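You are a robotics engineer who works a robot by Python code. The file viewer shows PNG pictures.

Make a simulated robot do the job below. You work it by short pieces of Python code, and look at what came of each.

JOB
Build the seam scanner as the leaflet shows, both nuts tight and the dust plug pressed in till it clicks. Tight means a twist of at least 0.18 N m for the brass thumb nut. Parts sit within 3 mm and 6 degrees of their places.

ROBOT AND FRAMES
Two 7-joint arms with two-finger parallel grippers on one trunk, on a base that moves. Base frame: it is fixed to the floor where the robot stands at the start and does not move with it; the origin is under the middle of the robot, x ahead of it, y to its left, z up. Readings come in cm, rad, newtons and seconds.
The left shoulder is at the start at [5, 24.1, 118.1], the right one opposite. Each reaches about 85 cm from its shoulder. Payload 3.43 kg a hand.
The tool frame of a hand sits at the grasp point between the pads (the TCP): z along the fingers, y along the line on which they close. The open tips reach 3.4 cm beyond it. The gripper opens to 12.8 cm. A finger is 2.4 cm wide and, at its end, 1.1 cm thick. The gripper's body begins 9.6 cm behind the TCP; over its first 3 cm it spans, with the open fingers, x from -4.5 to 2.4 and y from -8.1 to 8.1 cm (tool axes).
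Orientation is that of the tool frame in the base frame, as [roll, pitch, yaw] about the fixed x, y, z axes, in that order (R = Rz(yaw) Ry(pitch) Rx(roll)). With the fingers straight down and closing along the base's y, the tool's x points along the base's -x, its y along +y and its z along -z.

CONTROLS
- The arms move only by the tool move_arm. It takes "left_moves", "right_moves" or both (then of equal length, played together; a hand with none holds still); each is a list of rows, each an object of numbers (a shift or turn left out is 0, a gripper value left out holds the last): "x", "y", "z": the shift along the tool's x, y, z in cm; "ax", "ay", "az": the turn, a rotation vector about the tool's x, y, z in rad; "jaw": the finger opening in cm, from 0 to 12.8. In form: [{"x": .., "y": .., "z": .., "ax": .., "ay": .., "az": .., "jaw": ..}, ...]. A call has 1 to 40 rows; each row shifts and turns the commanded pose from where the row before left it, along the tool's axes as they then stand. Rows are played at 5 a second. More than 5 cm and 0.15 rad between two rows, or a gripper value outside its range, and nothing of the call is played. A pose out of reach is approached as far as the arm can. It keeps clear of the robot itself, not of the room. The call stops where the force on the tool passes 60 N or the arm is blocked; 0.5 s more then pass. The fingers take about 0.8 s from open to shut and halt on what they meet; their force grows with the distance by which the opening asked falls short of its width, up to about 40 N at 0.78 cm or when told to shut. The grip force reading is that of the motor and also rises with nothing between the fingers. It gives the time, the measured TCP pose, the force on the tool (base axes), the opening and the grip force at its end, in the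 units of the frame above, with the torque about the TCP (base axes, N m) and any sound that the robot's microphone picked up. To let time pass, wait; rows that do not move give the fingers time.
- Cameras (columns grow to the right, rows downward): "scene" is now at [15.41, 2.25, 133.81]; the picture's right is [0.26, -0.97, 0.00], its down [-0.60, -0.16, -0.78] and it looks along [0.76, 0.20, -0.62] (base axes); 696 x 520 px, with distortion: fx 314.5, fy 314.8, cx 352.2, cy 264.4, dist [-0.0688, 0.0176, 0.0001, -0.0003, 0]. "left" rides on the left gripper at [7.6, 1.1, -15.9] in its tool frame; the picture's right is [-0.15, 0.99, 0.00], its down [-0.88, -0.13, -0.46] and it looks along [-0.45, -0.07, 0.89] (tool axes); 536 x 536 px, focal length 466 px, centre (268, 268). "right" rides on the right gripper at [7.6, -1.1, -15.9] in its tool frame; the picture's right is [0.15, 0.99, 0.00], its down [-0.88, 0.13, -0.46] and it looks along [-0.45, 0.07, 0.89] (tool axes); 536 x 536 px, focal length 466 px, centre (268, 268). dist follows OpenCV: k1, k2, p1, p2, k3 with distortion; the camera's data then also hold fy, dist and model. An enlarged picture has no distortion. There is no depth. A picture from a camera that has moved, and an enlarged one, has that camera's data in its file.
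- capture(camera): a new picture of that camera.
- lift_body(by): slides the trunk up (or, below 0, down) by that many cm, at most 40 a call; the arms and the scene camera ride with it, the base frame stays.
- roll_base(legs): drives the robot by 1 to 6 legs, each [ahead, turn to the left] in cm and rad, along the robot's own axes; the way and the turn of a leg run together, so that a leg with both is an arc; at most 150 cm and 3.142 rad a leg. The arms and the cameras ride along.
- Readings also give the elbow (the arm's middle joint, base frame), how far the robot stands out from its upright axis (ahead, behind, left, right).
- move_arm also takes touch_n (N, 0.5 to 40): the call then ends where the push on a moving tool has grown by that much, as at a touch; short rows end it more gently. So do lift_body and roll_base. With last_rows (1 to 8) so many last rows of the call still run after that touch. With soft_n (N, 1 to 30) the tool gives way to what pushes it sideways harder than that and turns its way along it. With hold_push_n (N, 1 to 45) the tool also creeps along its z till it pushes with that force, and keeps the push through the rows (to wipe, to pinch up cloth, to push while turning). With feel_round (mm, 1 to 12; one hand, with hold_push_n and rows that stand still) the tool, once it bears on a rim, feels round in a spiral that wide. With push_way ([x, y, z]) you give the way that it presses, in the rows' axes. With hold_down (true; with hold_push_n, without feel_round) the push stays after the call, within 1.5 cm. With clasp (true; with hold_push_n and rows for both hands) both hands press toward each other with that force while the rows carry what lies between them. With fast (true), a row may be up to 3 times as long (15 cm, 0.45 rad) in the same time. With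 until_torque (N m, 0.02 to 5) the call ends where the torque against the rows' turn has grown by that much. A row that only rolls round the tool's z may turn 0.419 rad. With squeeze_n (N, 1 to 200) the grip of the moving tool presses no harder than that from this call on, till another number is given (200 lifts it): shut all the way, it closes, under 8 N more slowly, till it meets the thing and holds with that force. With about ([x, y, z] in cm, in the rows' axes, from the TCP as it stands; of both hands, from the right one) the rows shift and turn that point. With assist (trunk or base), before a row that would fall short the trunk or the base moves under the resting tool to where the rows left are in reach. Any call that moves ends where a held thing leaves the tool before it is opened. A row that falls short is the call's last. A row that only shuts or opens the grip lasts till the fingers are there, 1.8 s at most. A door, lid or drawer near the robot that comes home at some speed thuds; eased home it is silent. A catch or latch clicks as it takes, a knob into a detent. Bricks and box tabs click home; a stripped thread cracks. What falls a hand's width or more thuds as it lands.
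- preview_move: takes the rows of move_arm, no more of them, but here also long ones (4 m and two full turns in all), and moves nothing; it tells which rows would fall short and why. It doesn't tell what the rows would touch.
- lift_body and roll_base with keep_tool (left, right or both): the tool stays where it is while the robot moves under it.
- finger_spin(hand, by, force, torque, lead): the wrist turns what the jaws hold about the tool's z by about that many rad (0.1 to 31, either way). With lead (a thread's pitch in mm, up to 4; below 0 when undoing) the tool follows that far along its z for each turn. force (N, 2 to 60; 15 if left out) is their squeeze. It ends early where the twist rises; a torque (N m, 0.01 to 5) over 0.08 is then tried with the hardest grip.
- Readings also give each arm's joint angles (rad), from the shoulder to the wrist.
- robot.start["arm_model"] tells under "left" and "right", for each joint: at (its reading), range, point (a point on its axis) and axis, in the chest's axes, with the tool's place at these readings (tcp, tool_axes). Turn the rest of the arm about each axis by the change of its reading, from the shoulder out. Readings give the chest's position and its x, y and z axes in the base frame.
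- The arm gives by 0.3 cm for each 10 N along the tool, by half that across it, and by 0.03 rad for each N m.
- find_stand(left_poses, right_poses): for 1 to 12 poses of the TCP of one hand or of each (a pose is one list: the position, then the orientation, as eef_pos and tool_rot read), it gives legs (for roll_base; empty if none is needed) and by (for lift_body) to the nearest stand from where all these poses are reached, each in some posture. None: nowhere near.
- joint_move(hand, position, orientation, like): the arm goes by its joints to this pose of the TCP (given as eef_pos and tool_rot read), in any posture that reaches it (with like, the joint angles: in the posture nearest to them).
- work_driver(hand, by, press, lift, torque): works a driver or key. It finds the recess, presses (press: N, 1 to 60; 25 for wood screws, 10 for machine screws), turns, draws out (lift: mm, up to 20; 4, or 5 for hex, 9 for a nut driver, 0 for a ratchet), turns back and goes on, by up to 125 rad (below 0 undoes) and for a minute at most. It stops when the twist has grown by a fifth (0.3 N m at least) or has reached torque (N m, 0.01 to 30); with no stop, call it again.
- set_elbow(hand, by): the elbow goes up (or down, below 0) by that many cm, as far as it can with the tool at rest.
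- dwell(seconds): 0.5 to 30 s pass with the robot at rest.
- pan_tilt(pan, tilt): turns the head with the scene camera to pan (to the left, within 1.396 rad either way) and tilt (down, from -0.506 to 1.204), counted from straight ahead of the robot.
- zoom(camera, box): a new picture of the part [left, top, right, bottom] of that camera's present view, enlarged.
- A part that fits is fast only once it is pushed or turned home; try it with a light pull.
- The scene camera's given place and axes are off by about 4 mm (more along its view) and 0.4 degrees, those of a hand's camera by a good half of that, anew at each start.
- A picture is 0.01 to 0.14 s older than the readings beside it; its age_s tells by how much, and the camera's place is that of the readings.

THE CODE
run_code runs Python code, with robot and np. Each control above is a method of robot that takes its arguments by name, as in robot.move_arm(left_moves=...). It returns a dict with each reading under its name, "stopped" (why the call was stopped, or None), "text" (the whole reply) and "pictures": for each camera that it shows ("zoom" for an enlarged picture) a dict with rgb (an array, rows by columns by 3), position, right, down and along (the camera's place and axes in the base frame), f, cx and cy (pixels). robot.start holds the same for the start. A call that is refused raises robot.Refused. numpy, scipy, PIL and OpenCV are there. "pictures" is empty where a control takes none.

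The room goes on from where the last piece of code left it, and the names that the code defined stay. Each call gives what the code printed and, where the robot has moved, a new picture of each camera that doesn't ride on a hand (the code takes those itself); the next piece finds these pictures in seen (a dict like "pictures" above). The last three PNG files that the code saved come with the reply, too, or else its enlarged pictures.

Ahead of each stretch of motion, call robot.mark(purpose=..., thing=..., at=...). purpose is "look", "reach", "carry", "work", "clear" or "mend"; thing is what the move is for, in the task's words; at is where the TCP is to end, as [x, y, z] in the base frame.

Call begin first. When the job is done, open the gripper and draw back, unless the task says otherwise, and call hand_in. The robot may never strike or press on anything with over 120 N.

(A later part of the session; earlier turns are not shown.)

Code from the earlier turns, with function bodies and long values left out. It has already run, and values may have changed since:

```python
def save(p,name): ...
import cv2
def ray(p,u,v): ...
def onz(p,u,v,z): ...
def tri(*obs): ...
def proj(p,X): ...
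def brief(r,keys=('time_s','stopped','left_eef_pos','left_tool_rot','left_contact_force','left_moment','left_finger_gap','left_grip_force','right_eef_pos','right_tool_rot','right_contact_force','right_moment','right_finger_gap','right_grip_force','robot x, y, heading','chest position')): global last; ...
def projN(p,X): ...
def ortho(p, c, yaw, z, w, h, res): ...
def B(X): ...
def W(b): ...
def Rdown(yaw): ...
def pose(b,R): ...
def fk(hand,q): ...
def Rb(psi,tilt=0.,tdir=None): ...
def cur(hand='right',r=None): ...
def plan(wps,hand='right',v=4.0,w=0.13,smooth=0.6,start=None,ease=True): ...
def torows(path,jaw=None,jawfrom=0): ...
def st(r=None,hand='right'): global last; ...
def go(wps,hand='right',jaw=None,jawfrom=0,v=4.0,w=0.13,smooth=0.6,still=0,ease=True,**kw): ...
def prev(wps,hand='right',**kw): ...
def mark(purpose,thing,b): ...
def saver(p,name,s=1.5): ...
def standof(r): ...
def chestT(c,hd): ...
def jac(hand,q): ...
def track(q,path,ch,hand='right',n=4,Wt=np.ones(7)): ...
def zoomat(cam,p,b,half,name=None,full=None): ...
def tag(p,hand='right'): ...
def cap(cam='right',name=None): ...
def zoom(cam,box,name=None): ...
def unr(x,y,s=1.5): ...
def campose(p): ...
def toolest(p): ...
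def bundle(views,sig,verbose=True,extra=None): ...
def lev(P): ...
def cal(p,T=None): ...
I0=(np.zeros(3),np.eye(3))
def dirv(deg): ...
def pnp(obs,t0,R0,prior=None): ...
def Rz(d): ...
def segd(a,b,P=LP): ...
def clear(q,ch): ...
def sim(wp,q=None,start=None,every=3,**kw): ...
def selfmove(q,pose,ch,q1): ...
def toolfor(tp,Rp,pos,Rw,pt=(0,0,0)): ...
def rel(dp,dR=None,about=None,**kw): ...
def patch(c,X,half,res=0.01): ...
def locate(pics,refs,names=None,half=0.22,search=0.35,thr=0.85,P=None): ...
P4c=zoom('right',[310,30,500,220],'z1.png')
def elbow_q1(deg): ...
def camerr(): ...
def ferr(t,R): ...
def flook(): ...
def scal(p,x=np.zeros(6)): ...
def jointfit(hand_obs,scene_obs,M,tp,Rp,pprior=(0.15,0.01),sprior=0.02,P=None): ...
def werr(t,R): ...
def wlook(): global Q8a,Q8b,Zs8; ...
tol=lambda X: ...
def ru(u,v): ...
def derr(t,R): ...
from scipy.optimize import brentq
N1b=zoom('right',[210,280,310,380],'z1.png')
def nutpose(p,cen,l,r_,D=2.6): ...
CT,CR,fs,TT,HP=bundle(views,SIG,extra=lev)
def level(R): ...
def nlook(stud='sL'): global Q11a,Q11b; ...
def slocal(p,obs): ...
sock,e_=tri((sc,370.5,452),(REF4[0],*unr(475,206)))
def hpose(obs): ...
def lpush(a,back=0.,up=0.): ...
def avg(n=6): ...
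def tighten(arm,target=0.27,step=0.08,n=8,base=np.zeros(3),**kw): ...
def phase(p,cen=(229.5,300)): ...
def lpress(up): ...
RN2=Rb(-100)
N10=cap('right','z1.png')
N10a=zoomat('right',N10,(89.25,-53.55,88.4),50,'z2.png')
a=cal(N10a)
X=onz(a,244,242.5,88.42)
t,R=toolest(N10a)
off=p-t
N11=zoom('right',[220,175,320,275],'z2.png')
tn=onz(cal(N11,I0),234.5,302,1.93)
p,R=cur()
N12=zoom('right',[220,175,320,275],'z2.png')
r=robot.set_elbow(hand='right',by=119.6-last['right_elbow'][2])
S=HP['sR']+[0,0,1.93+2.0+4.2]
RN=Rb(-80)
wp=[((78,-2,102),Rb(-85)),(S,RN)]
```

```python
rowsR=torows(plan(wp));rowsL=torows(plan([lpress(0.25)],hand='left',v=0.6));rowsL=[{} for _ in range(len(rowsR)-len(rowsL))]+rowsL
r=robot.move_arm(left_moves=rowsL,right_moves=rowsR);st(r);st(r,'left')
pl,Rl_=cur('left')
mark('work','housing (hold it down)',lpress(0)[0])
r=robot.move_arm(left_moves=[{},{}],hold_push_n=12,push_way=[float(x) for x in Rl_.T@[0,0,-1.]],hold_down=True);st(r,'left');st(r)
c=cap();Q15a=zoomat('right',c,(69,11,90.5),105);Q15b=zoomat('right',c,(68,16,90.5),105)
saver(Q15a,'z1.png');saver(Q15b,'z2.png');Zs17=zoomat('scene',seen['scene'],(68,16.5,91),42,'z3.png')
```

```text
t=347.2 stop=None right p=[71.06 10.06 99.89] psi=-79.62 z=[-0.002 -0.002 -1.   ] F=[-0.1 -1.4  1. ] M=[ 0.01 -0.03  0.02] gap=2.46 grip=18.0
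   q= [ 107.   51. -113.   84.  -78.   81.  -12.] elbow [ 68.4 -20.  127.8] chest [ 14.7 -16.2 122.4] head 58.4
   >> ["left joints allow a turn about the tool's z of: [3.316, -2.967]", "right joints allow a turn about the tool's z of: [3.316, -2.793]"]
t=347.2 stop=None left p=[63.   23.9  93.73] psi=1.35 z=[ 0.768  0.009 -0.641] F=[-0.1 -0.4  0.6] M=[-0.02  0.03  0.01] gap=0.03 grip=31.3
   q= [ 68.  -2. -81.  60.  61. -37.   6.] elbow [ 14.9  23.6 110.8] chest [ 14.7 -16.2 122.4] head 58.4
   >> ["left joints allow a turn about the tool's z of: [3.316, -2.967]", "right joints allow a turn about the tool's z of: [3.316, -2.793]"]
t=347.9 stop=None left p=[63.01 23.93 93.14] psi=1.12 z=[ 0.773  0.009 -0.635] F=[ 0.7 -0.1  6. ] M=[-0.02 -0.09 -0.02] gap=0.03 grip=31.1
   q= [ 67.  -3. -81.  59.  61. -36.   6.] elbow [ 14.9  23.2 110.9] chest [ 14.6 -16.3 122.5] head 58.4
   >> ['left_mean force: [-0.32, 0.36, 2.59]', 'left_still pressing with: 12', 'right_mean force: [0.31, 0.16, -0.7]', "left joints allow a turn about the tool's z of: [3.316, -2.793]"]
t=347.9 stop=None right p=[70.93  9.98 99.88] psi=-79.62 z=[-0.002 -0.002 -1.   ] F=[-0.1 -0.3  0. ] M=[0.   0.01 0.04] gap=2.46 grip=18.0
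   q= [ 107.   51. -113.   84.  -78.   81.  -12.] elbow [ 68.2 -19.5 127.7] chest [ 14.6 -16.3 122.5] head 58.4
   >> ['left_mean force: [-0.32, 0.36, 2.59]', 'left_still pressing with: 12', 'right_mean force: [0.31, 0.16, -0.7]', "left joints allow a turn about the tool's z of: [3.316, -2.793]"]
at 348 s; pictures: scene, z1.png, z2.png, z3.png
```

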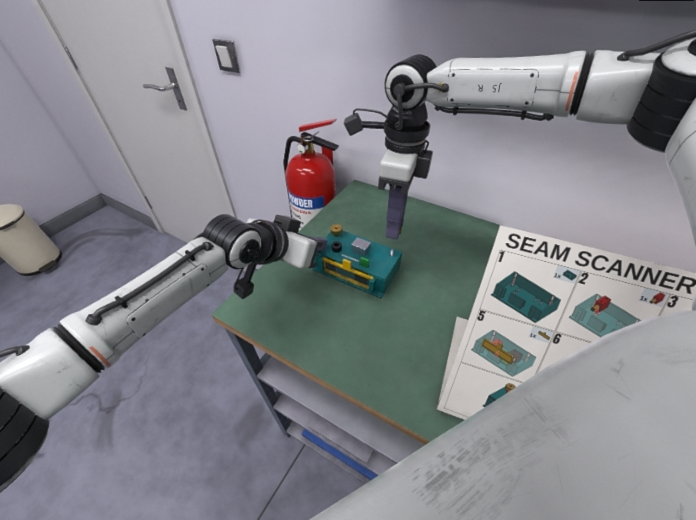

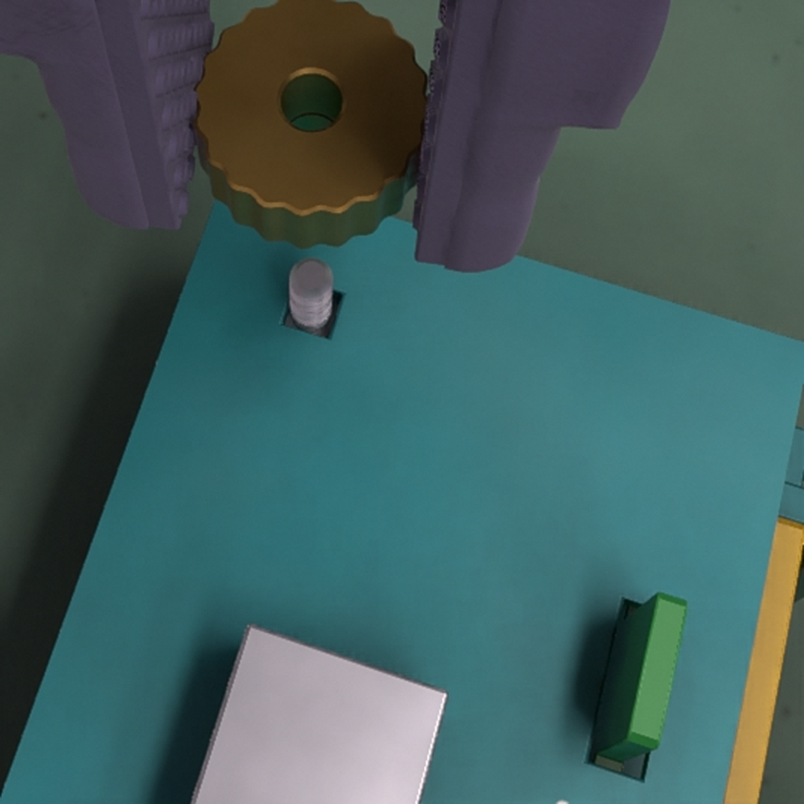

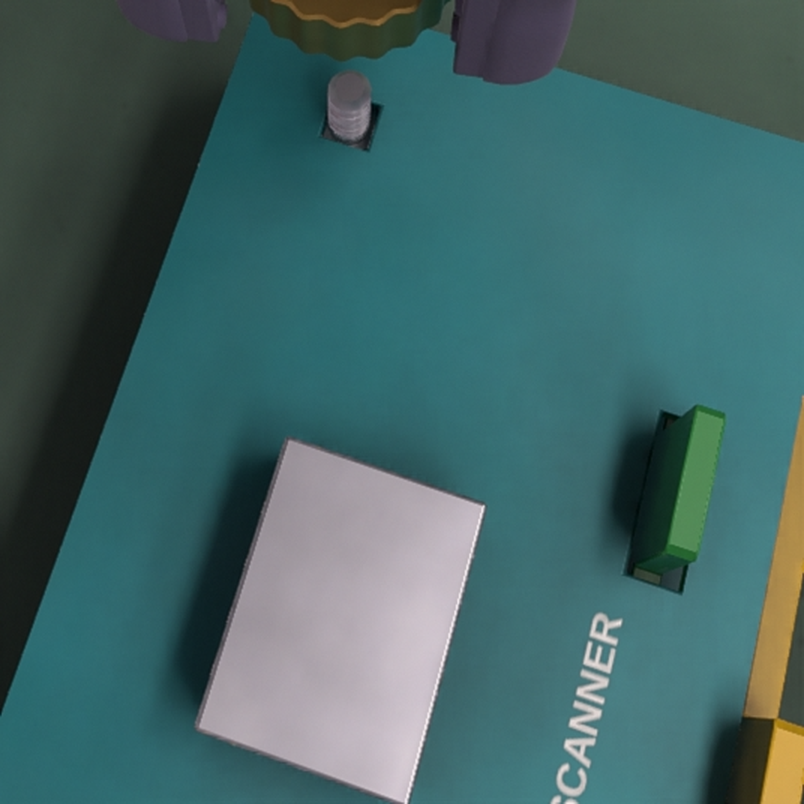

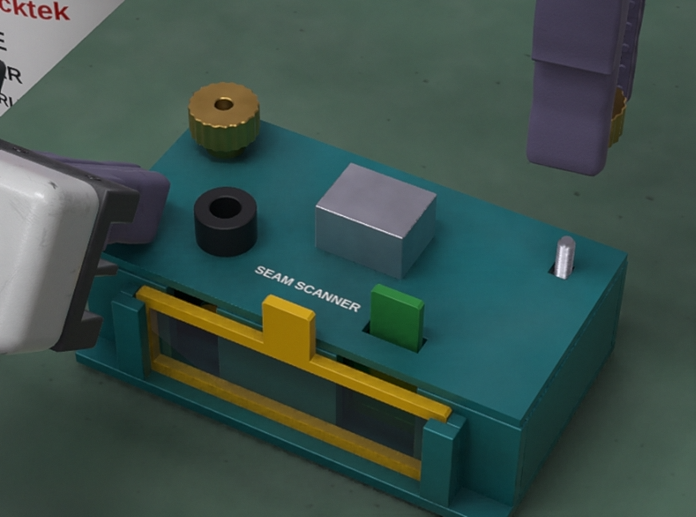

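```python
T15=toolest(Q15a);REF5=[cal(Q15a,T15),cal(Q15b,T15)]
SR=onz(REF5[0],*unr(311,275),91.68);print(SR,HP['sR'])
X5={}
for n,(uv,z_) in dict(k1=((287,437),92.2),k2=((486,504),92.2),k3=((194,729),92.2),s1=((682,594),90.21),s2=((623,575),90.21),t1=((606,622),90.21),t2=((590,690),90.21),t3=((572,755),90.21)).items(): X5[n]=onz(REF5[1],*unr(*uv),z_)
tn=onz(cal(N12,I0),228,310,1.97);print(tn)
t,R=T15;e=t+R@(tn+[0,0,2.0])-SR;print(e)
assert np.abs(e[:2]).max()<0.6
rel([-e[0],-e[1],-e[2]+0.4],v=1.2)
def nlook2():
    global Q16a,Q16b,T16
    c=cap();Q16a=zoomat('right',c,(69,11,90.5),120);Q16b=zoomat('right',c,(67.5,15.5,90.5),110)
    t,R=T16=locate([Q16a,Q16b],REF5,P=X5,half=0.25,thr=0.8);e=t+R@(tn+[0,0,2.0])-SR;print(e,R[:,2]);saver(Q16a,'z1.png')
    zoomat('scene',seen['scene'],SR+[0,0,1],20,'z3.png');return e
e=nlook2()
assert np.abs(e[:2]).max()<0.2
p,R=cur()
go([(p+[-e[0],-e[1],-0.1],R),(p+[-e[0],-e[1],-e[2]-1.15],R)],v=0.2,smooth=0.1,touch_n=4)
print('down',cur()[0]-p)
e=nlook2();st(hand='left')
```

```text
[71.027  9.844 91.68 ] [70.998  9.877 91.686]
[-0.099  0.022  1.97 ]
[0.015 0.022 4.266]
t=349.4 stop=None right p=[70.87  9.95 96.19] psi=-79.62 z=[-0.002 -0.002 -1.   ] F=[ 0.3 -0.  -0.8] M=[0.01 0.04 0.03] gap=2.46 grip=17.6
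   q= [ 104.   50. -116.   84.  -79.   76.  -12.] elbow [ 68.2 -19.  126.4] chest [ 14.7 -16.3 122.3] head 58.4
   >> ['left_still pressing with: 12', "right joints allow a turn about the tool's z of: [3.316, -2.793]"]
[('k1', 0.99, [-0.02, -0.02]), ('k2', 1.0, [-0.03, -0.02]), ('s1', 0.98, [-0.04, -0.02]), ('s2', 0.99, [-0.04, -0.02]), ('t1', 0.99, [-0.04, -0.02]), ('t2', 0.99, [-0.04, -0.01])] rej []
   corr [ 0.031  0.014 -0.03 ] [-0.041 -0.178 -0.071] rms 0.24
[-0.06   0.004  0.473] [-0.002 -0.003 -1.   ]
t=351.8 stop=None right p=[70.91 10.01 94.58] psi=-79.68 z=[-0.003 -0.004 -1.   ] F=[-0.6  0.4  2.8] M=[0.01 0.01 0.  ] gap=2.46 grip=17.9
   q= [ 102.   50. -116.   83.  -80.   75.  -12.] elbow [ 68.1 -18.7 125.9] chest [ 14.7 -16.3 122.3] head 58.4
   >> ['left_still pressing with: 12', "right joints allow a turn about the tool's z of: [3.316, -2.793]"]
down [ 0.044  0.058 -1.61 ]
[('k1', 0.99, [-0.03, 0.04]), ('k2', 1.0, [-0.03, 0.04]), ('s1', 0.97, [-0.02, 0.04]), ('s2', 0.99, [-0.02, 0.04]), ('t1', 0.98, [-0.03, 0.03]), ('t2', 0.99, [-0.03, 0.03])] rej []
   corr [ 0.027 -0.035  0.014] [ 0.022  0.011 -0.092] rms 0.26
[-0.008  0.024 -0.975] [-0.003 -0.003 -1.   ]
t=351.8 stop=None left p=[63.01 23.89 93.12] psi=1.18 z=[ 0.78   0.009 -0.626] F=[ 0.9  0.6 11.1] M=[-0.01 -0.2   0.  ] gap=0.03 grip=31.4
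   q= [ 67.  -2. -81.  59.  61. -36.   6.] elbow [ 14.8  23.3 110.4] chest [ 14.7 -16.3 122.3] head 58.4
   >> ['left_still pressing with: 12', "right joints allow a turn about the tool's z of: [3.316, -2.793]"]
at 352 s; pictures: scene, z1.png, z3.png
```

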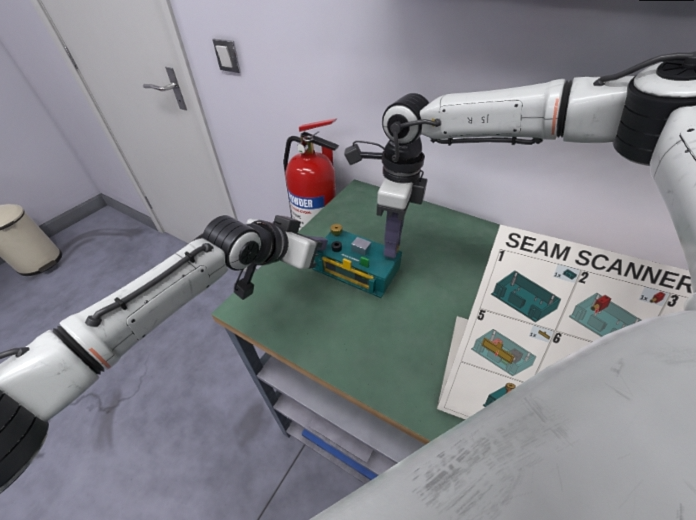

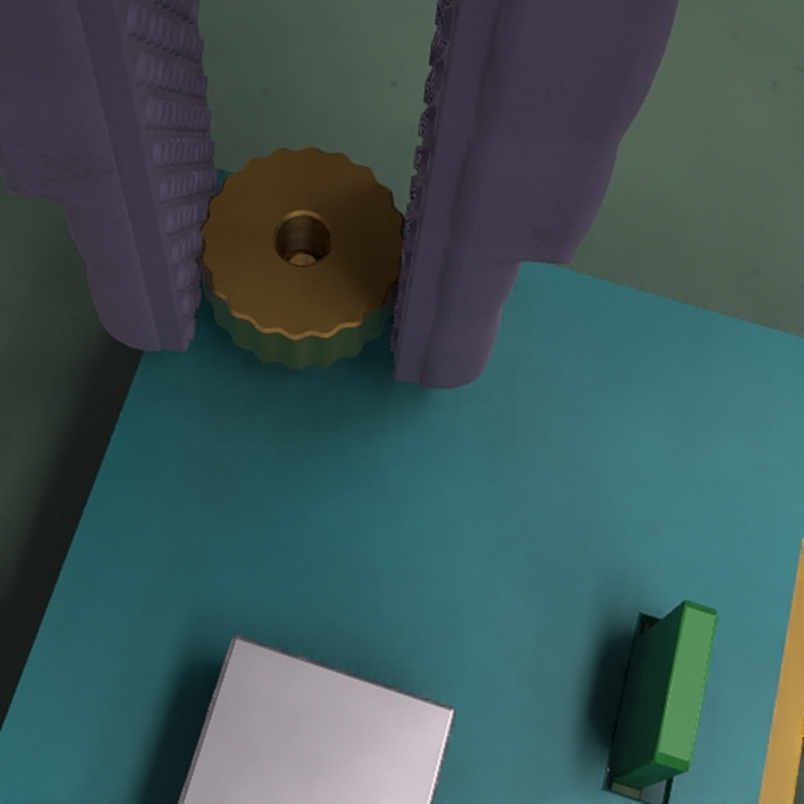

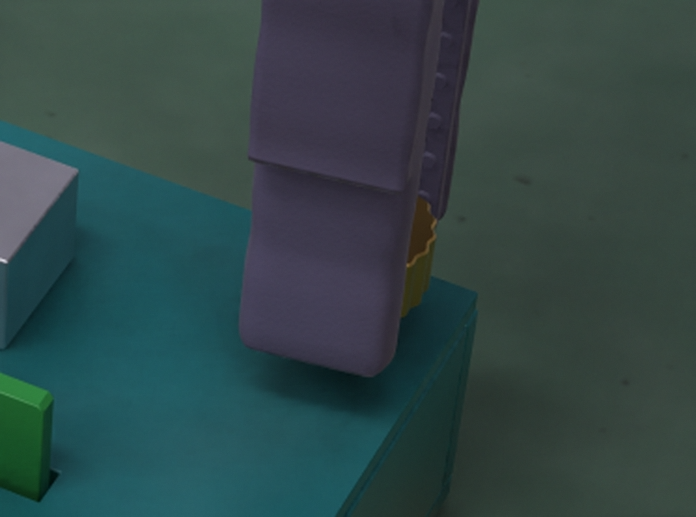

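```python
mark('work','second brass thumb nut',cur()[0]-[0,0,0.42])
r=robot.finger_spin(hand='right',by=12.5,force=15,lead=1.0);st(r);st(r,'left')
N13=zoom('right',[220,175,320,275],'z1.png')
zoomat('scene',seen['scene'],(68,16.5,90),42,'z3.png')
```

```text
t=385.9 stop=None right p=[70.98  9.76 94.4 ] psi=-76.01 z=[ 0.001  0.    -1.   ] F=[-0.2 -0.  -0.3] M=[-0.   -0.01 -0.01] gap=3.88 grip=0.2
   q= [ 79.  53. -82.  84. -96.  89. -15.] elbow [ 68.4 -20.3 118.8] chest [ 14.7 -16.3 122.3] head 58.4
   >> ['left_mean force: [-0.02, 0.21, 12.11]', 'left_still pressing with: 12', 'right_mean force: [-0.58, -0.3, -0.01]', 'fingers rolled: 12.497', 'strokes: 6']
t=385.9 stop=None left p=[63.05 23.89 93.11] psi=1.07 z=[ 0.781  0.008 -0.625] F=[ 0.4 -0.4 12.1] M=[-0.01 -0.21 -0.01] gap=0.03 grip=31.1
   q= [ 67.  -2. -81.  59.  61. -36.   6.] elbow [ 14.6  23.6 110.3] chest [ 14.7 -16.3 122.3] head 58.4
   >> ['left_mean force: [-0.02, 0.21, 12.11]', 'left_still pressing with: 12', 'right_mean force: [-0.58, -0.3, -0.01]', 'fingers rolled: 12.497', 'strokes: 6']
at 386 s; pictures: scene, z1.png, z3.png
```

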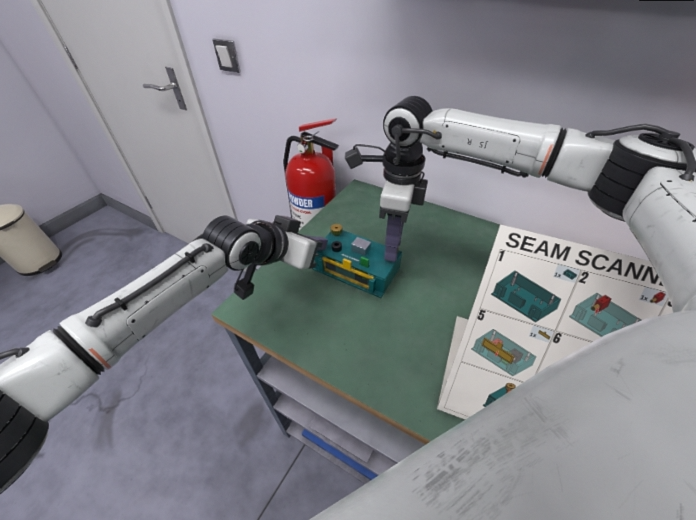

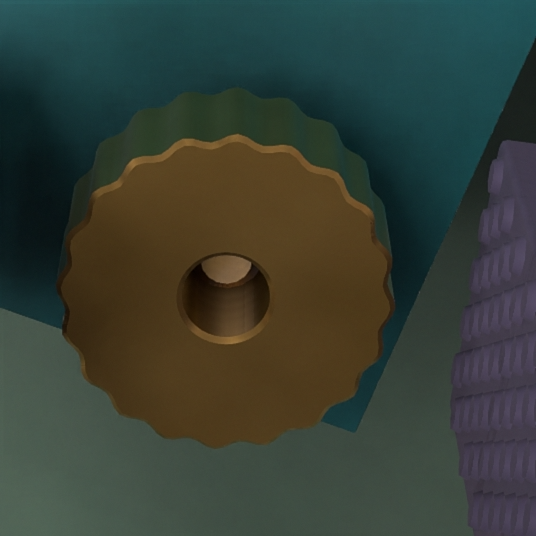

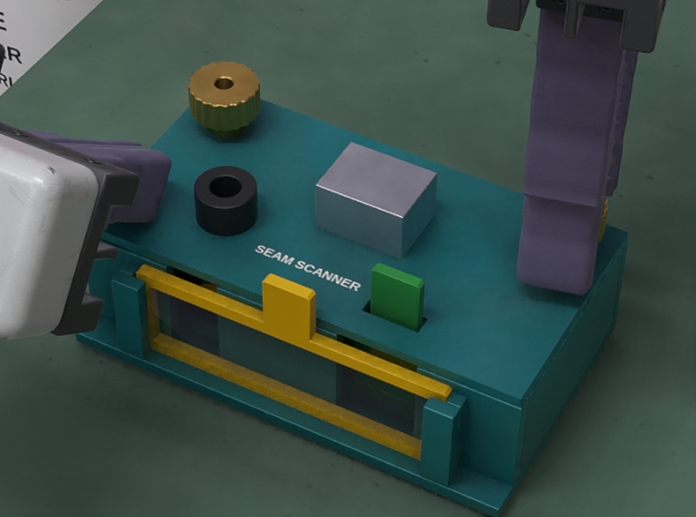

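```python
r=robot.set_elbow(hand='right',by=12);st(r)
r=robot.finger_spin(hand='right',by=16.5,force=15,lead=1.0);st(r);st(r,'left')
N14=zoom('right',[220,175,320,275],'z1.png')
zoomat('scene',seen['scene'],(68,16.5,90),42,'z3.png')
```

```text
t=387.6 stop=None right p=[70.97  9.86 94.44] psi=-76.01 z=[ 0.001  0.    -1.   ] F=[ 0.4  0.7 -0.3] M=[-0.    0.02  0.  ] gap=3.88 grip=0.0
   q= [ 114.   44. -137.   84.  -67.   64.  -19.] elbow [ 67.1 -17.1 130.6] chest [ 14.7 -16.3 122.3] head 58.4
   >> ['left_still pressing with: 12']
t=441.4 stop=it turns too hard, or the strokes slip, at about 0.33 N m right p=[71.01  9.73 94.06] psi=39.74 z=[ 0.003  0.002 -1.   ] F=[-0.   0.4  0.7] M=[0.02 0.   0.01] gap=3.93 grip=0.1
   q= [  83.   53.  -88.   84.  -94.   86. -131.] elbow [ 68.6 -19.9 120.2] chest [ 14.7 -16.3 122.3] head 58.4
   >> ['left_mean force: [-0.19, 0.03, 12.22]', 'left_still pressing with: 12', 'right_mean force: [-0.58, -0.21, 0.56]', 'fingers rolled: 13.683', 'strokes: 9']
t=441.4 stop=it turns too hard, or the strokes slip, at about 0.33 N m left p=[63.04 23.89 93.11] psi=1.07 z=[ 0.781  0.007 -0.625] F=[-0.3  0.1 12.3] M=[ 0.   -0.25 -0.01] gap=0.03 grip=30.9
   q= [ 67.  -2. -81.  59.  61. -36.   6.] elbow [ 14.6  23.6 110.3] chest [ 14.7 -16.3 122.3] head 58.4
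   >> ['left_mean force: [-0.19, 0.03, 12.22]', 'left_still pressing with: 12', 'right_mean force: [-0.58, -0.21, 0.56]', 'fingers rolled: 13.683', 'strokes: 9']
at 441 s; pictures: scene, z1.png, z3.png
```

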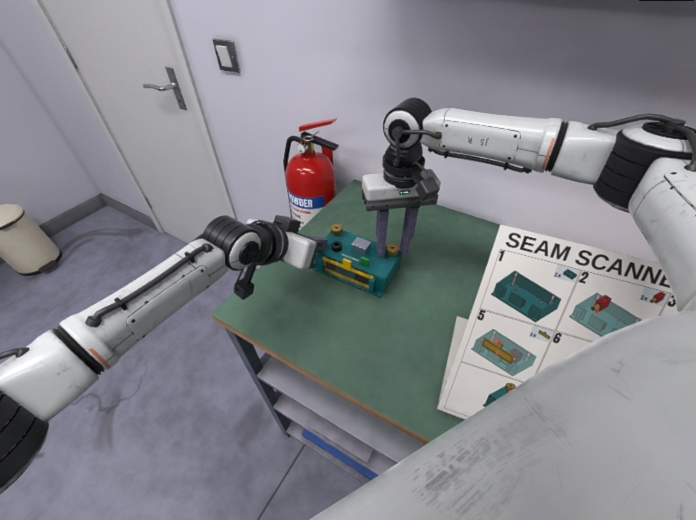

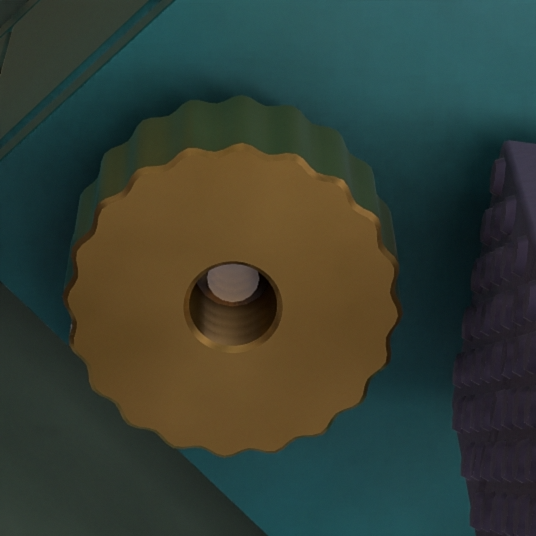

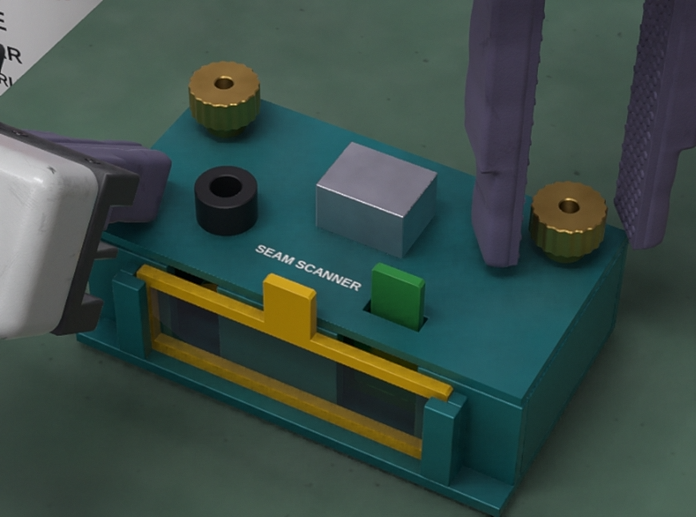

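```python
tq=onz(cal(N14,I0),233,307,1.95);print(tq)
r=robot.move_arm(right_moves=[{'y':float(tq[1]-0.01),'jaw':0.0},{},{},{},{}],squeeze_n=200);st(r)
def ncen(p):
    g=cv2.GaussianBlur(p['rgb'].astype(np.float32).mean(2),(0,0),1.2);gm=np.hypot(*np.gradient(g));best=None
    th=np.linspace(0,2*np.pi,72,endpoint=False)
    for u in np.arange(215,245,.5):
        for v in np.arange(280,330,.5):
            s=np.sqrt(gm[(v+45*np.sin(th)).astype(int),(u+48.5*np.cos(th)).astype(int)]).sum()
            if best is None or s>best[0]: best=(s,u,v)
    return best[1:]
N15=zoom('right',[220,175,320,275],'z1.png');print('phase',phase(N15,ncen(N15)),ncen(N15))
for stp,n in ((0.05,4),(0.05,3)):
    r=robot.move_arm(right_moves=[{'az':stp} for _ in range(n)]+[{},{}]);st(r)
    N16=zoom('right',[220,175,320,275],'z2.png');print('turned',np.degrees(stp*n),'phase',phase(N16,ncen(N16)),ncen(N16))
zoomat('scene',seen['scene'],(68,16.5,90),42,'z3.png')
```

```text
[-0.06   0.056  1.95 ]
t=443.0 stop=None right p=[71.    9.74 94.05] psi=39.68 z=[ 0.003  0.006 -1.   ] F=[ 2.8 -1.   0.6] M=[ 0.02  0.   -0.02] gap=2.43 grip=40.1
   q= [  83.   53.  -88.   84.  -94.   85. -131.] elbow [ 68.6 -20.3 119.9] chest [ 14.7 -16.3 122.3] head 58.4
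   >> ['left_mean force: [-0.19, -0.38, 12.4]', 'left_still pressing with: 12', 'right_mean force: [2.67, 0.62, 0.87]', "right joints allow a turn about the tool's z of: [5.236, -0.698]"]
phase -4.666768712860546 (np.float64(230.5), np.float64(304.5))
t=444.3 stop=None right p=[70.99  9.74 94.04] psi=28.74 z=[ 0.003 -0.    -1.   ] F=[-0.5  1.   0.1] M=[0.01 0.01 0.34] gap=2.45 grip=39.6
   q= [  83.   53.  -88.   84.  -94.   86. -120.] elbow [ 68.4 -20.2 120. ] chest [ 14.7 -16.3 122.3] head 58.4
   >> ['left_mean force: [0.3, -0.13, 12.64]', 'left_still pressing with: 12', 'right_mean force: [-0.8, -0.45, 0.75]', "right joints allow a turn about the tool's z of: [5.061, -0.873]"]
turned 11.459155902616466 phase 2.8808745474319766 (np.float64(230.5), np.float64(305.0))
t=445.4 stop=None right p=[70.98  9.73 94.04] psi=19.92 z=[ 0.001 -0.001 -1.   ] F=[-0.3  0.2  0.7] M=[-0.04  0.05  0.1 ] gap=2.46 grip=40.0
   q= [  83.   53.  -88.   84.  -94.   86. -111.] elbow [ 68.5 -20.  119.7] chest [ 14.7 -16.3 122.3] head 58.4
   >> ['left_mean force: [0.44, 0.02, 12.58]', 'left_still pressing with: 12', 'right_mean force: [-0.31, -1.14, 0.39]', "right joints allow a turn about the tool's z of: [4.887, -1.047]"]
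turned 8.59436692696235 phase 0.21009762263841045 (np.float64(231.5), np.float64(301.0))
at 445 s; pictures: scene, z1.png, z2.png, z3.png
```

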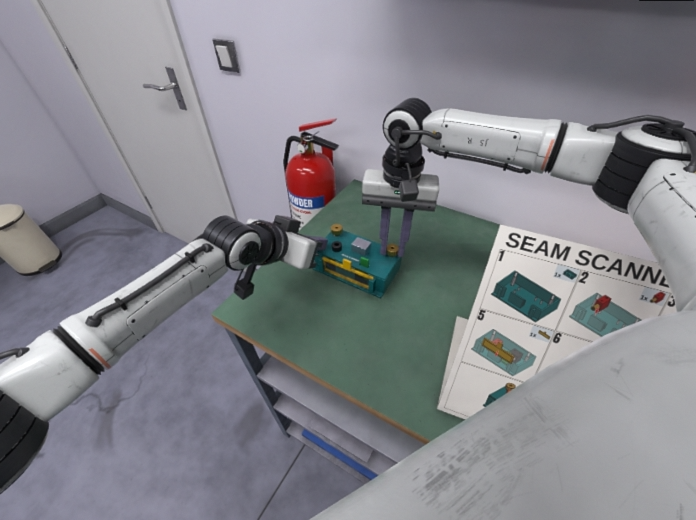

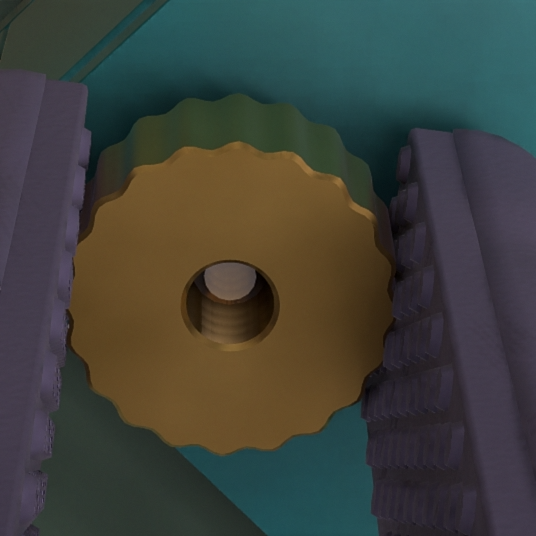

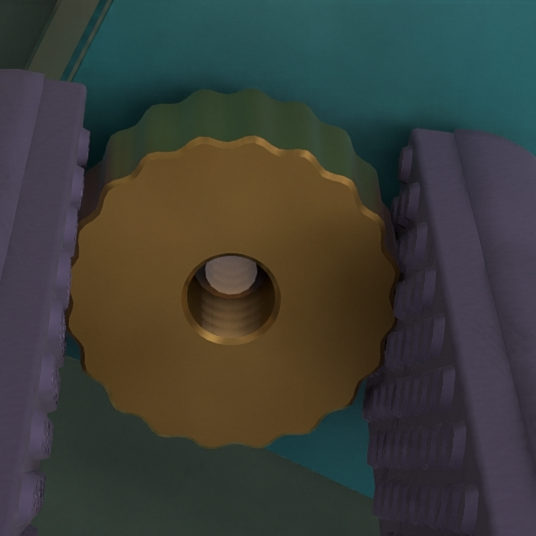

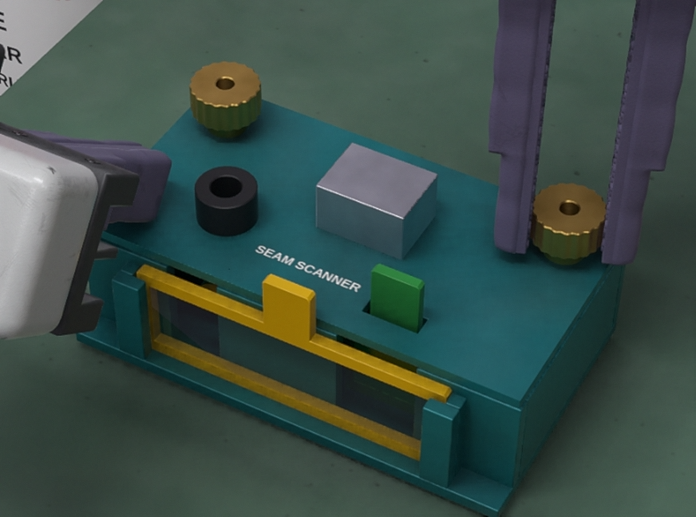

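```python
def phase2(p):
    cen=ncen(p);a=cal(p,I0);c=onz(a,*cen,2.0);th=np.radians(np.arange(135,225,0.5));rr=np.arange(1.2,1.36,0.004)
    TH,RR=np.meshgrid(th,rr);u,v=projN(a,c+np.stack([RR*np.cos(TH),RR*np.sin(TH),0*TH],-1))
    im=cv2.remap(p['rgb'].astype(np.float32),(u-.5).astype(np.float32),(v-.5).astype(np.float32),cv2.INTER_LINEAR)
    m=(im[...,0]>im[...,1]*1.03).sum(0).astype(float);m-=np.polyval(np.polyfit(th,m,2),th)
    return np.degrees(np.angle((m*np.exp(20j*th)).sum()))/20
print(phase2(N15),phase2(N16))
ph=phase2(N16);ps=np.degrees(last['right_tool_rot'][2]);Ms=[]
for i in range(6):
    r=robot.move_arm(right_moves=[{'az':0.05},{'az':0.05}]);last=r
    z=zoom('right',[220,175,320,275],'z2.png');p2=phase2(z);s2=np.degrees(r['right_tool_rot'][2])
    dt=-((s2-ps+180)%360-180);dn=(p2-ph+dt+5)%18-5;ph,ps=p2,s2;Ms.append(r['right_moment'][2])
    print(round(dt,1),'nut turned',round(dn,1),r['right_moment'],r['stopped'],[l for l in r['text'].split('\n') if l.split(':')[0] not in robot.start and 'force' not in l and 'allow' not in l and 'pressing' not in l])
    if r['right_moment'][2]>0.5: break
print(np.mean(Ms))
```

```text
-4.61799666137865 0.21392099616020346
5.2 nut turned 2.4 [-0.05, -0.03, 0.42] None []
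6.2 nut turned 0.2 [-0.02, -0.02, 0.28] None []
5.3 nut turned -0.3 [-0.07, -0.05, 0.28] None []
6.1 nut turned 1.5 [-0.06, -0.05, 0.25] None []
5.3 nut turned -0.3 [-0.09, -0.07, 0.25] None []
5.7 nut turned 0.0 [0.05, -0.03, 0.31] None []
0.29833333333333334
at 450 s; pictures: scene, z2.png
```

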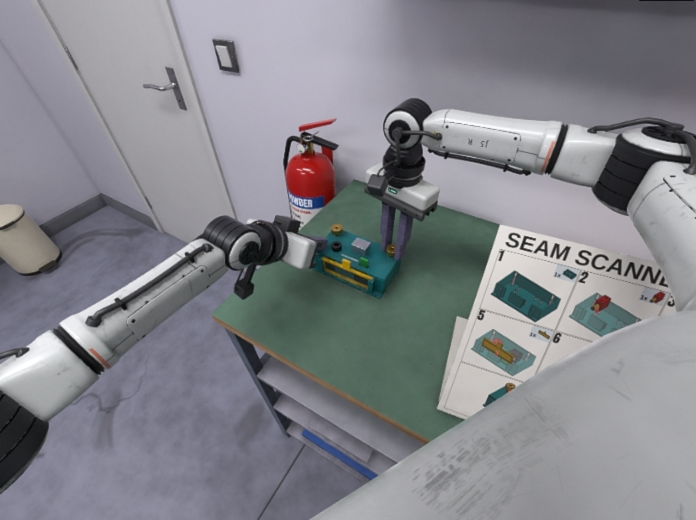

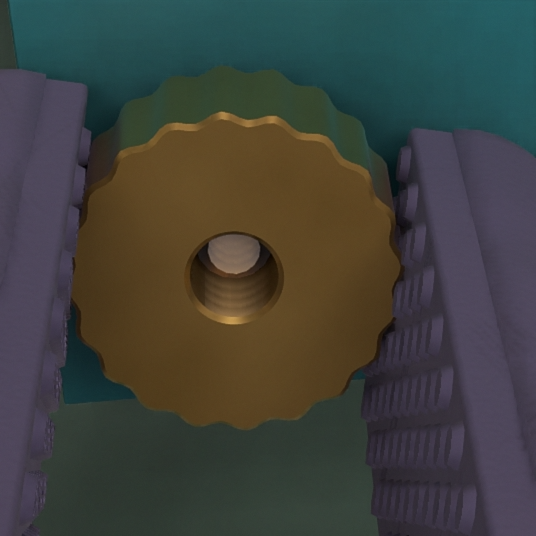

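```python
pg,e_=tri((cal(N1b),269,362),(cal(P4c),435,466),(cal(N10),8,126));print(pg,e_)
p,R=cur()
mark('clear','second brass thumb nut',p+[0,0,5])
r=robot.move_arm(right_moves=[{'jaw':4.0}]);st(r)
pl,Rl_=cur('left')
wp=[(p+[0,0,6],R),((79,-4,103),Rb(-75)),((84,-23,102),Rb(-150))]
sim(wp,w=0.14)
rowsR=torows(plan(wp,smooth=0.4,w=0.14))
rowsL=torows(plan([(pl+[-1.5,0,4],Rl_),((36,27,108),Rb(15,30))],hand='left',v=2.4))
print(len(rowsR),len(rowsL));assert len(rowsL)<=len(rowsR)
rowsL+=[{} for _ in range(len(rowsR)-len(rowsL))]
mark('reach','dust plug',pg+[0,0,1.5])
r=robot.move_arm(left_moves=rowsL,right_moves=rowsR);st(r);st(r,'left')
r=robot.set_elbow(hand='right',by=127.5-last['right_elbow'][2]);st(r)
RP=Rb(-173)
wp=[((pg[0]+1,pg[1],98),RP)]
sim(wp+[(pg+[0,0,1.5],None)]);r=prev(wp+[(pg+[0,0,1.5],None)])
Zs18=zoomat('scene',seen['scene'],(68,17,90),40,'z3.png')
```

```text
[ 77.531 -49.74   89.427] [0.011, 0.042, 0.042]
t=450.7 stop=None right p=[70.87  9.74 93.99] psi=-13.89 z=[ 0.005  0.    -1.   ] F=[-0.1 -0.5  0. ] M=[0.07 0.02 0.03] gap=3.99 grip=0.0
   q= [ 82.  53. -86.  84. -95.  87. -77.] elbow [ 68.3 -20.2 119.7] chest [ 14.7 -16.3 122.3] head 58.4
   >> ['left_mean force: [-0.15, 0.06, 12.23]', 'left_still pressing with: 12', 'right_mean force: [0.45, -0.8, 0.19]', "right joints allow a turn about the tool's z of: [4.363, -1.571]"]
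rows 21 clear [2.9 2.3 4.5 6.8] wall 94.0 elbow z 119.6 122.7 err 0.0 qend [ 89. 100. -83.  89. -90.  96.  18.]
21 16
t=456.1 stop=None right p=[ 83.68 -23.06 102.11] psi=-150.66 z=[-0.001  0.001 -1.   ] F=[ 0.3 -0.2 -0.5] M=[-0.03 -0.02 -0.03] gap=3.99 grip=0.0
   q= [ 88. 100. -83.  90. -90.  96.  19.] elbow [ 62.2 -43.9 122.6] chest [ 14.8 -16.2 122.4] head 58.4
   >> ["left joints allow a turn about the tool's z of: [3.665, -2.618]", "right joints allow a turn about the tool's z of: [2.618, -3.316]"]
t=456.1 stop=None left p=[ 36.17  26.87 107.5 ] psi=15.05 z=[ 0.467  0.132 -0.874] F=[ 1.4 -0.1 -1.4] M=[-0.02 -0.02  0.  ] gap=0.03 grip=31.5
   q= [ 84.  35. -71. 113.  74. -82.  34.] elbow [ -2.7  31.6 120.2] chest [ 14.8 -16.2 122.4] head 58.4
   >> ["left joints allow a turn about the tool's z of: [3.665, -2.618]", "right joints allow a turn about the tool's z of: [2.618, -3.316]"]
t=457.7 stop=None right p=[ 83.69 -23.03 102.08] psi=-150.66 z=[-0.001  0.001 -1.   ] F=[ 0.1 -0.8 -0.4] M=[0.   0.03 0.03] gap=3.99 grip=0.1
   q= [ 46. 104. -51.  90. -80.  86.  18.] elbow [ 61.9 -43.6 127.5] chest [ 14.8 -16.2 122.3] head 58.4
rows 11 clear [11.5 10.   3.   4.3] wall 93.7 elbow z 127.7 132.8 err 0.0 qend [  62.  127. -103.   85.  -67.   57.    0.]
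every row is in reach
at 458 s; pictures: scene, z3.png
```

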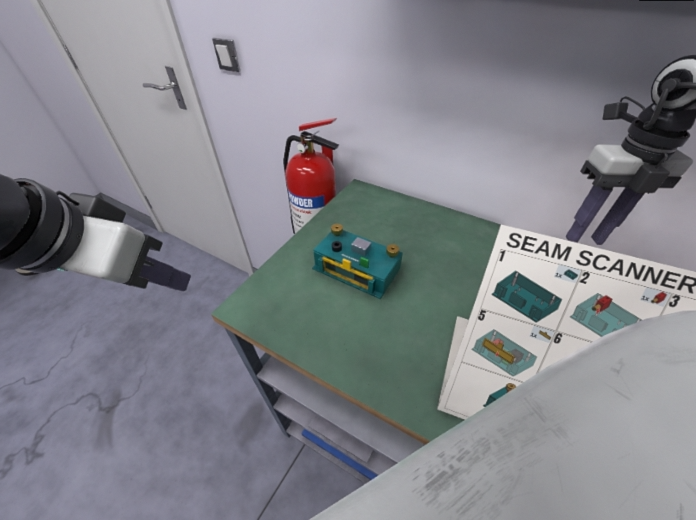

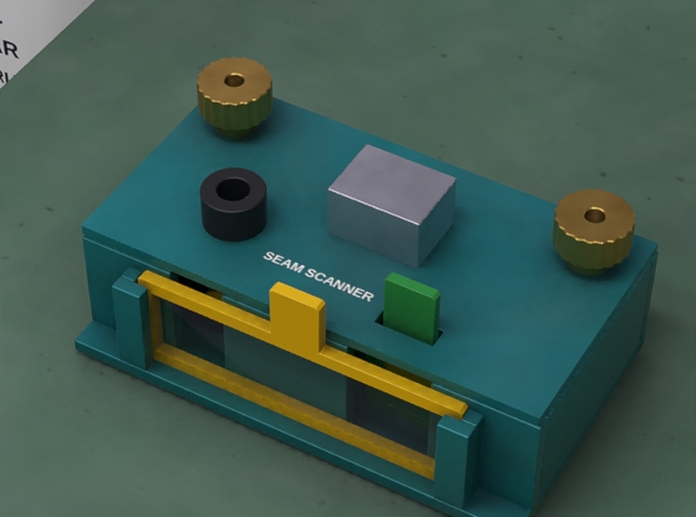

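```python
go(wp)
G1=cap('right','z1.png');G1a=zoomat('right',G1,(77.5,-49.75,88.7),50,'z2.png')
```

```text
t=459.9 stop=None right p=[ 78.55 -49.99  97.7 ] psi=-173.12 z=[ 0.     0.008 -1.   ] F=[-0.9 -0.5  0.7] M=[ 0.01 -0.01  0.  ] gap=3.99 grip=0.1
   q= [ 57. 131. -91.  84. -64.  67.  -1.] elbow [ 50.5 -51.3 132.6] chest [ 14.8 -16.2 122.3] head 58.4
   >> ["right joints allow a turn about the tool's z of: [4.189, -2.967]"]
at 460 s; pictures: scene, z1.png, z2.png
```

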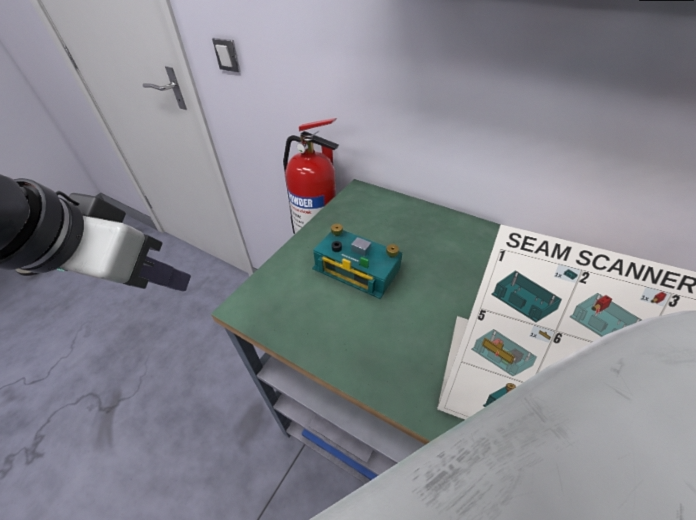

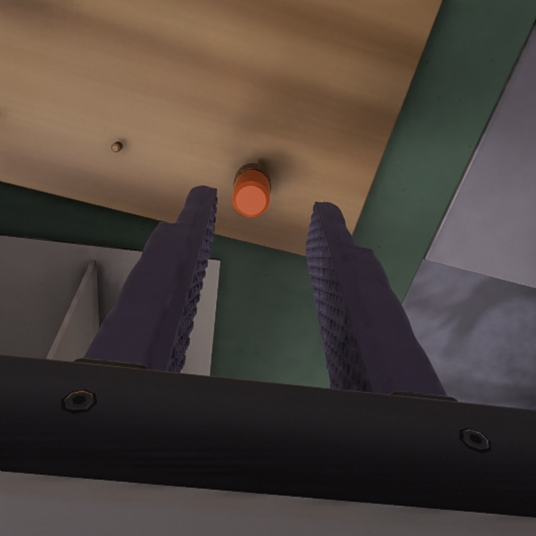

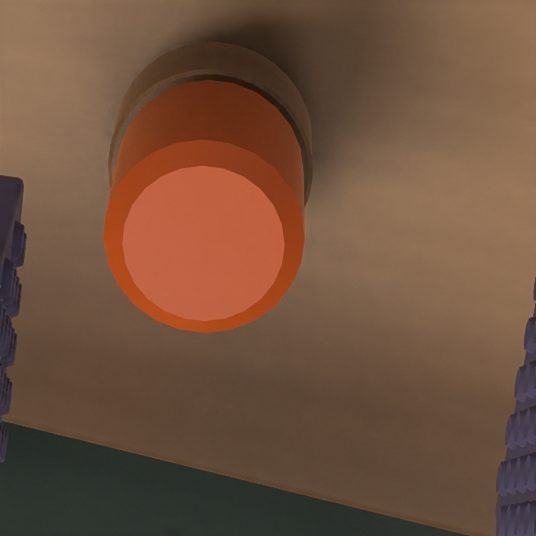

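```python
a=cal(G1a);b=cal(N1b)
print(tri((a,203.5,243),(b,269,362)),tri((a,203.5,243),(cal(P4c),435,466)),tri((a,203.5,243),(b,269,362),(cal(P4c),435,466),(cal(N10),8,126)))
def plugfit(a,base,hw,htop,bbot,btop,bw,top,zb=86.45):
    P0=onz(a,*base,zb);u=(a['position']-P0)*[1,1,0];u/=np.linalg.norm(u)
    rh=np.linalg.norm(onz(a,*hw[0],zb+1.1)-onz(a,*hw[1],zb+1.1))/2;C=P0-u*rh
    rb=np.linalg.norm(onz(a,*bw[0],zb+3.4)-onz(a,*bw[1],zb+3.4))/2
    f=lambda uv,r_:brentq(lambda z_:(onz(a,*uv,z_)-C)@u-r_,80,95)
    print(C,'rh',rh,'rb',rb,'holder top',f(htop,rh),'body bottom',f(bbot,rb),'body top',f(btop,rb),'top',f(top,0));return C,f(top,0)
C,zt_=plugfit(a,(213,40),((108,168),(313,168)),(211,68),(211,79),(206,140),((104,236),(304,236)),(203.5,243))
plugfit(b,(275,103),((178,230),(367,230)),(274,155),(273,167),(271,275),((177,350),(362,350)),(269,362))
```

```text
(array([ 77.859, -49.422,  90.065]), [0.036, 0.036]) (array([ 77.866, -49.391,  90.315]), [0.042, 0.042]) (array([ 77.765, -49.532,  89.903]), [0.116, 0.035, 0.094, 0.122])
[ 77.782 -49.288  86.45 ] rh 1.1043121729712455 rb 0.9950887503830758 holder top 87.5978851521765 body bottom 87.62650703673228 body top 89.82825943911351 top 89.99116676318509
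[ 77.868 -49.459  86.45 ] rh 1.0998527312185276 rb 1.0008517536550936 holder top 87.5975348134237 body bottom 87.69657989010196 body top 89.82449570301681 top 90.01424802435471
at 460 s; pictures: none, as the robot has not moved
```

```python
X=onz(a,203.5,243,90.02);t,R=toolest(G1a);p,_=cur();off=p-t
G=X+[0,0,1.65]+off
sim([(G,RP)])
go([(G+[0.1,0,3],RP),(G,RP)],v=1.5,jaw=3.5)
G2=zoom('right',[220,175,320,275],'z2.png')
```

```text
rows 4 clear [19.4 17.9  3.6  4.5] wall 89.4 elbow z 130.7 132.5 err 0.0 qend [  60.  127. -102.   86.  -66.   57.    0.]
t=461.6 stop=None right p=[ 77.72 -49.28  91.9 ] psi=-173.18 z=[ 0.002 -0.001 -1.   ] F=[-0.4  1.  -0.1] M=[ 0.01 -0.01  0.01] gap=3.5 grip=0.1
   q= [  58.  127. -100.   87.  -65.   57.    1.] elbow [ 52.1 -51.  131.2] chest [ 14.8 -16.2 122.3] head 58.4
   >> ["right joints allow a turn about the tool's z of: [4.363, -2.967]"]
at 462 s; pictures: scene, z2.png
```

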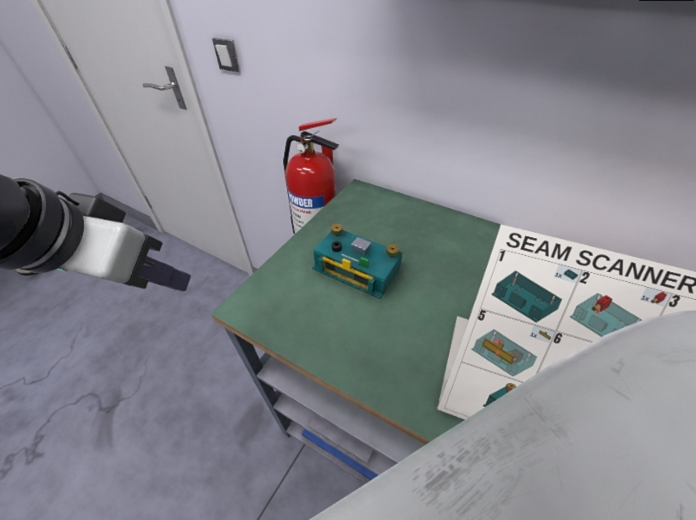

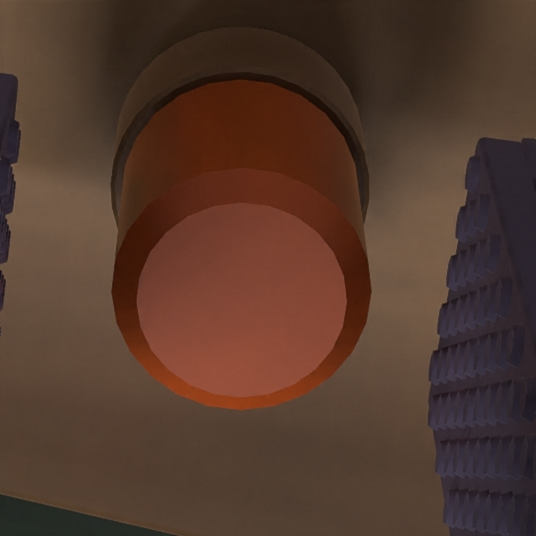

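```python
tp=onz(cal(G2,I0),241.5,299.5,1.85);print(tp)
assert np.abs(tp[:2]).max()<0.3
r=robot.move_arm(right_moves=[{'x':float(tp[0]+0.07),'y':float(tp[1]-0.01),'z':0.2},{'jaw':0.0},{}],squeeze_n=200);st(r)
assert 1.6<r['right_finger_gap']<2.1
p,R=cur()
mark('carry','dust plug',sock+[0,0,4.0])
wp=[(p+[0.1,0,6.5],R),((84,-24,102),Rb(-155))]
sim(wp);go(wp,v=3.5,smooth=0.4)
G3=zoom('right',[220,175,320,275],'z2.png')
r=robot.set_elbow(hand='right',by=119.6-last['right_elbow'][2]);st(r)
S=sock+[0,0,1.65+3.55+3.3];RN=Rb(-145)
wp=[((78,-1,103),RN),(S,RN)]
sim(wp);qq,_=sim(wp+[(S-[0,0,4.6],None)])
assert np.degrees(last['right_joint angles'][0])>80
go(wp)
c=cap();Q17a=zoomat('right',c,sock+[0,0,1.5],80);Q17b=zoomat('right',c,(69.5,19,91),140)
saver(Q17a,'z1.png');Zs19=zoomat('scene',seen['scene'],sock+[0,0,2.5],26,'z3.png')
```

```text
[0.052 0.106 1.85 ]
t=462.7 stop=None right p=[ 77.75 -49.55  91.62] psi=-173.07 z=[-0.003 -0.005 -1.   ] F=[-0.9 -0.4 -0.3] M=[-0.04 -0.02  0.01] gap=1.8 grip=40.3
   q= [  58.  127. -101.   86.  -65.   57.    1.] elbow [ 52.2 -50.7 131.2] chest [ 14.8 -16.2 122.3] head 58.4
   >> ['left_mean force: [0.05, -0.42, -0.11]', 'right_mean force: [0.0, 0.05, -0.6]', "right joints allow a turn about the tool's z of: [4.363, -2.967]"]
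rows 11 clear [12.7 11.2  3.7  4.6] wall 94.3 elbow z 128.9 133.7 err 0.0 qend [ 41. 107. -50.  89. -77.  83.  20.]
t=465.5 stop=None right p=[ 83.81 -23.84 101.91] psi=-154.85 z=[ 0.003  0.001 -1.   ] F=[0.2 0.3 0. ] M=[-0.01  0.03  0.  ] gap=1.8 grip=40.2
   q= [ 42. 106. -50.  90. -78.  83.  21.] elbow [ 61.4 -44.  128.4] chest [ 14.8 -16.2 122.4] head 58.4
   >> ["right joints allow a turn about the tool's z of: [2.618, -3.316]"]
t=467.9 stop=None right p=[ 83.79 -23.85 101.9 ] psi=-154.85 z=[ 0.003 -0.001 -1.   ] F=[-0.2 -0.8 -0.1] M=[0. 0. 0.] gap=1.8 grip=39.7
   q= [ 116.  101. -105.   90.  -95.  101.   22.] elbow [ 62.3 -44.2 120. ] chest [ 14.8 -16.2 122.4] head 58.4
rows 15 clear [ 4.3  2.8  4.6 10.5] wall 94.0 elbow z 120.0 127.2 err 0.0 qend [ 100.   31. -106.   64.  -77.   84.   55.]
rows 16 clear [ 4.3  2.8  4.6 10.5] wall 94.0 elbow z 120.0 127.2 err 0.0 qend [  96.   31. -108.   64.  -79.   79.   55.]
t=471.2 stop=None right p=[ 66.67  20.83 100.32] psi=-145.34 z=[-0.001 -0.    -1.   ] F=[ 0.2  0.2 -0.1] M=[ 0.04  0.02 -0.02] gap=1.8 grip=40.2
   q= [ 101.   30. -108.   64.  -76.   83.   54.] elbow [ 64.4  -8.8 126.9] chest [ 14.8 -16.2 122.3] head 58.4
   >> ["right joints allow a turn about the tool's z of: [2.094, -3.84]"]
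at 471 s; pictures: scene, z2.png, z1.png, z3.png
```

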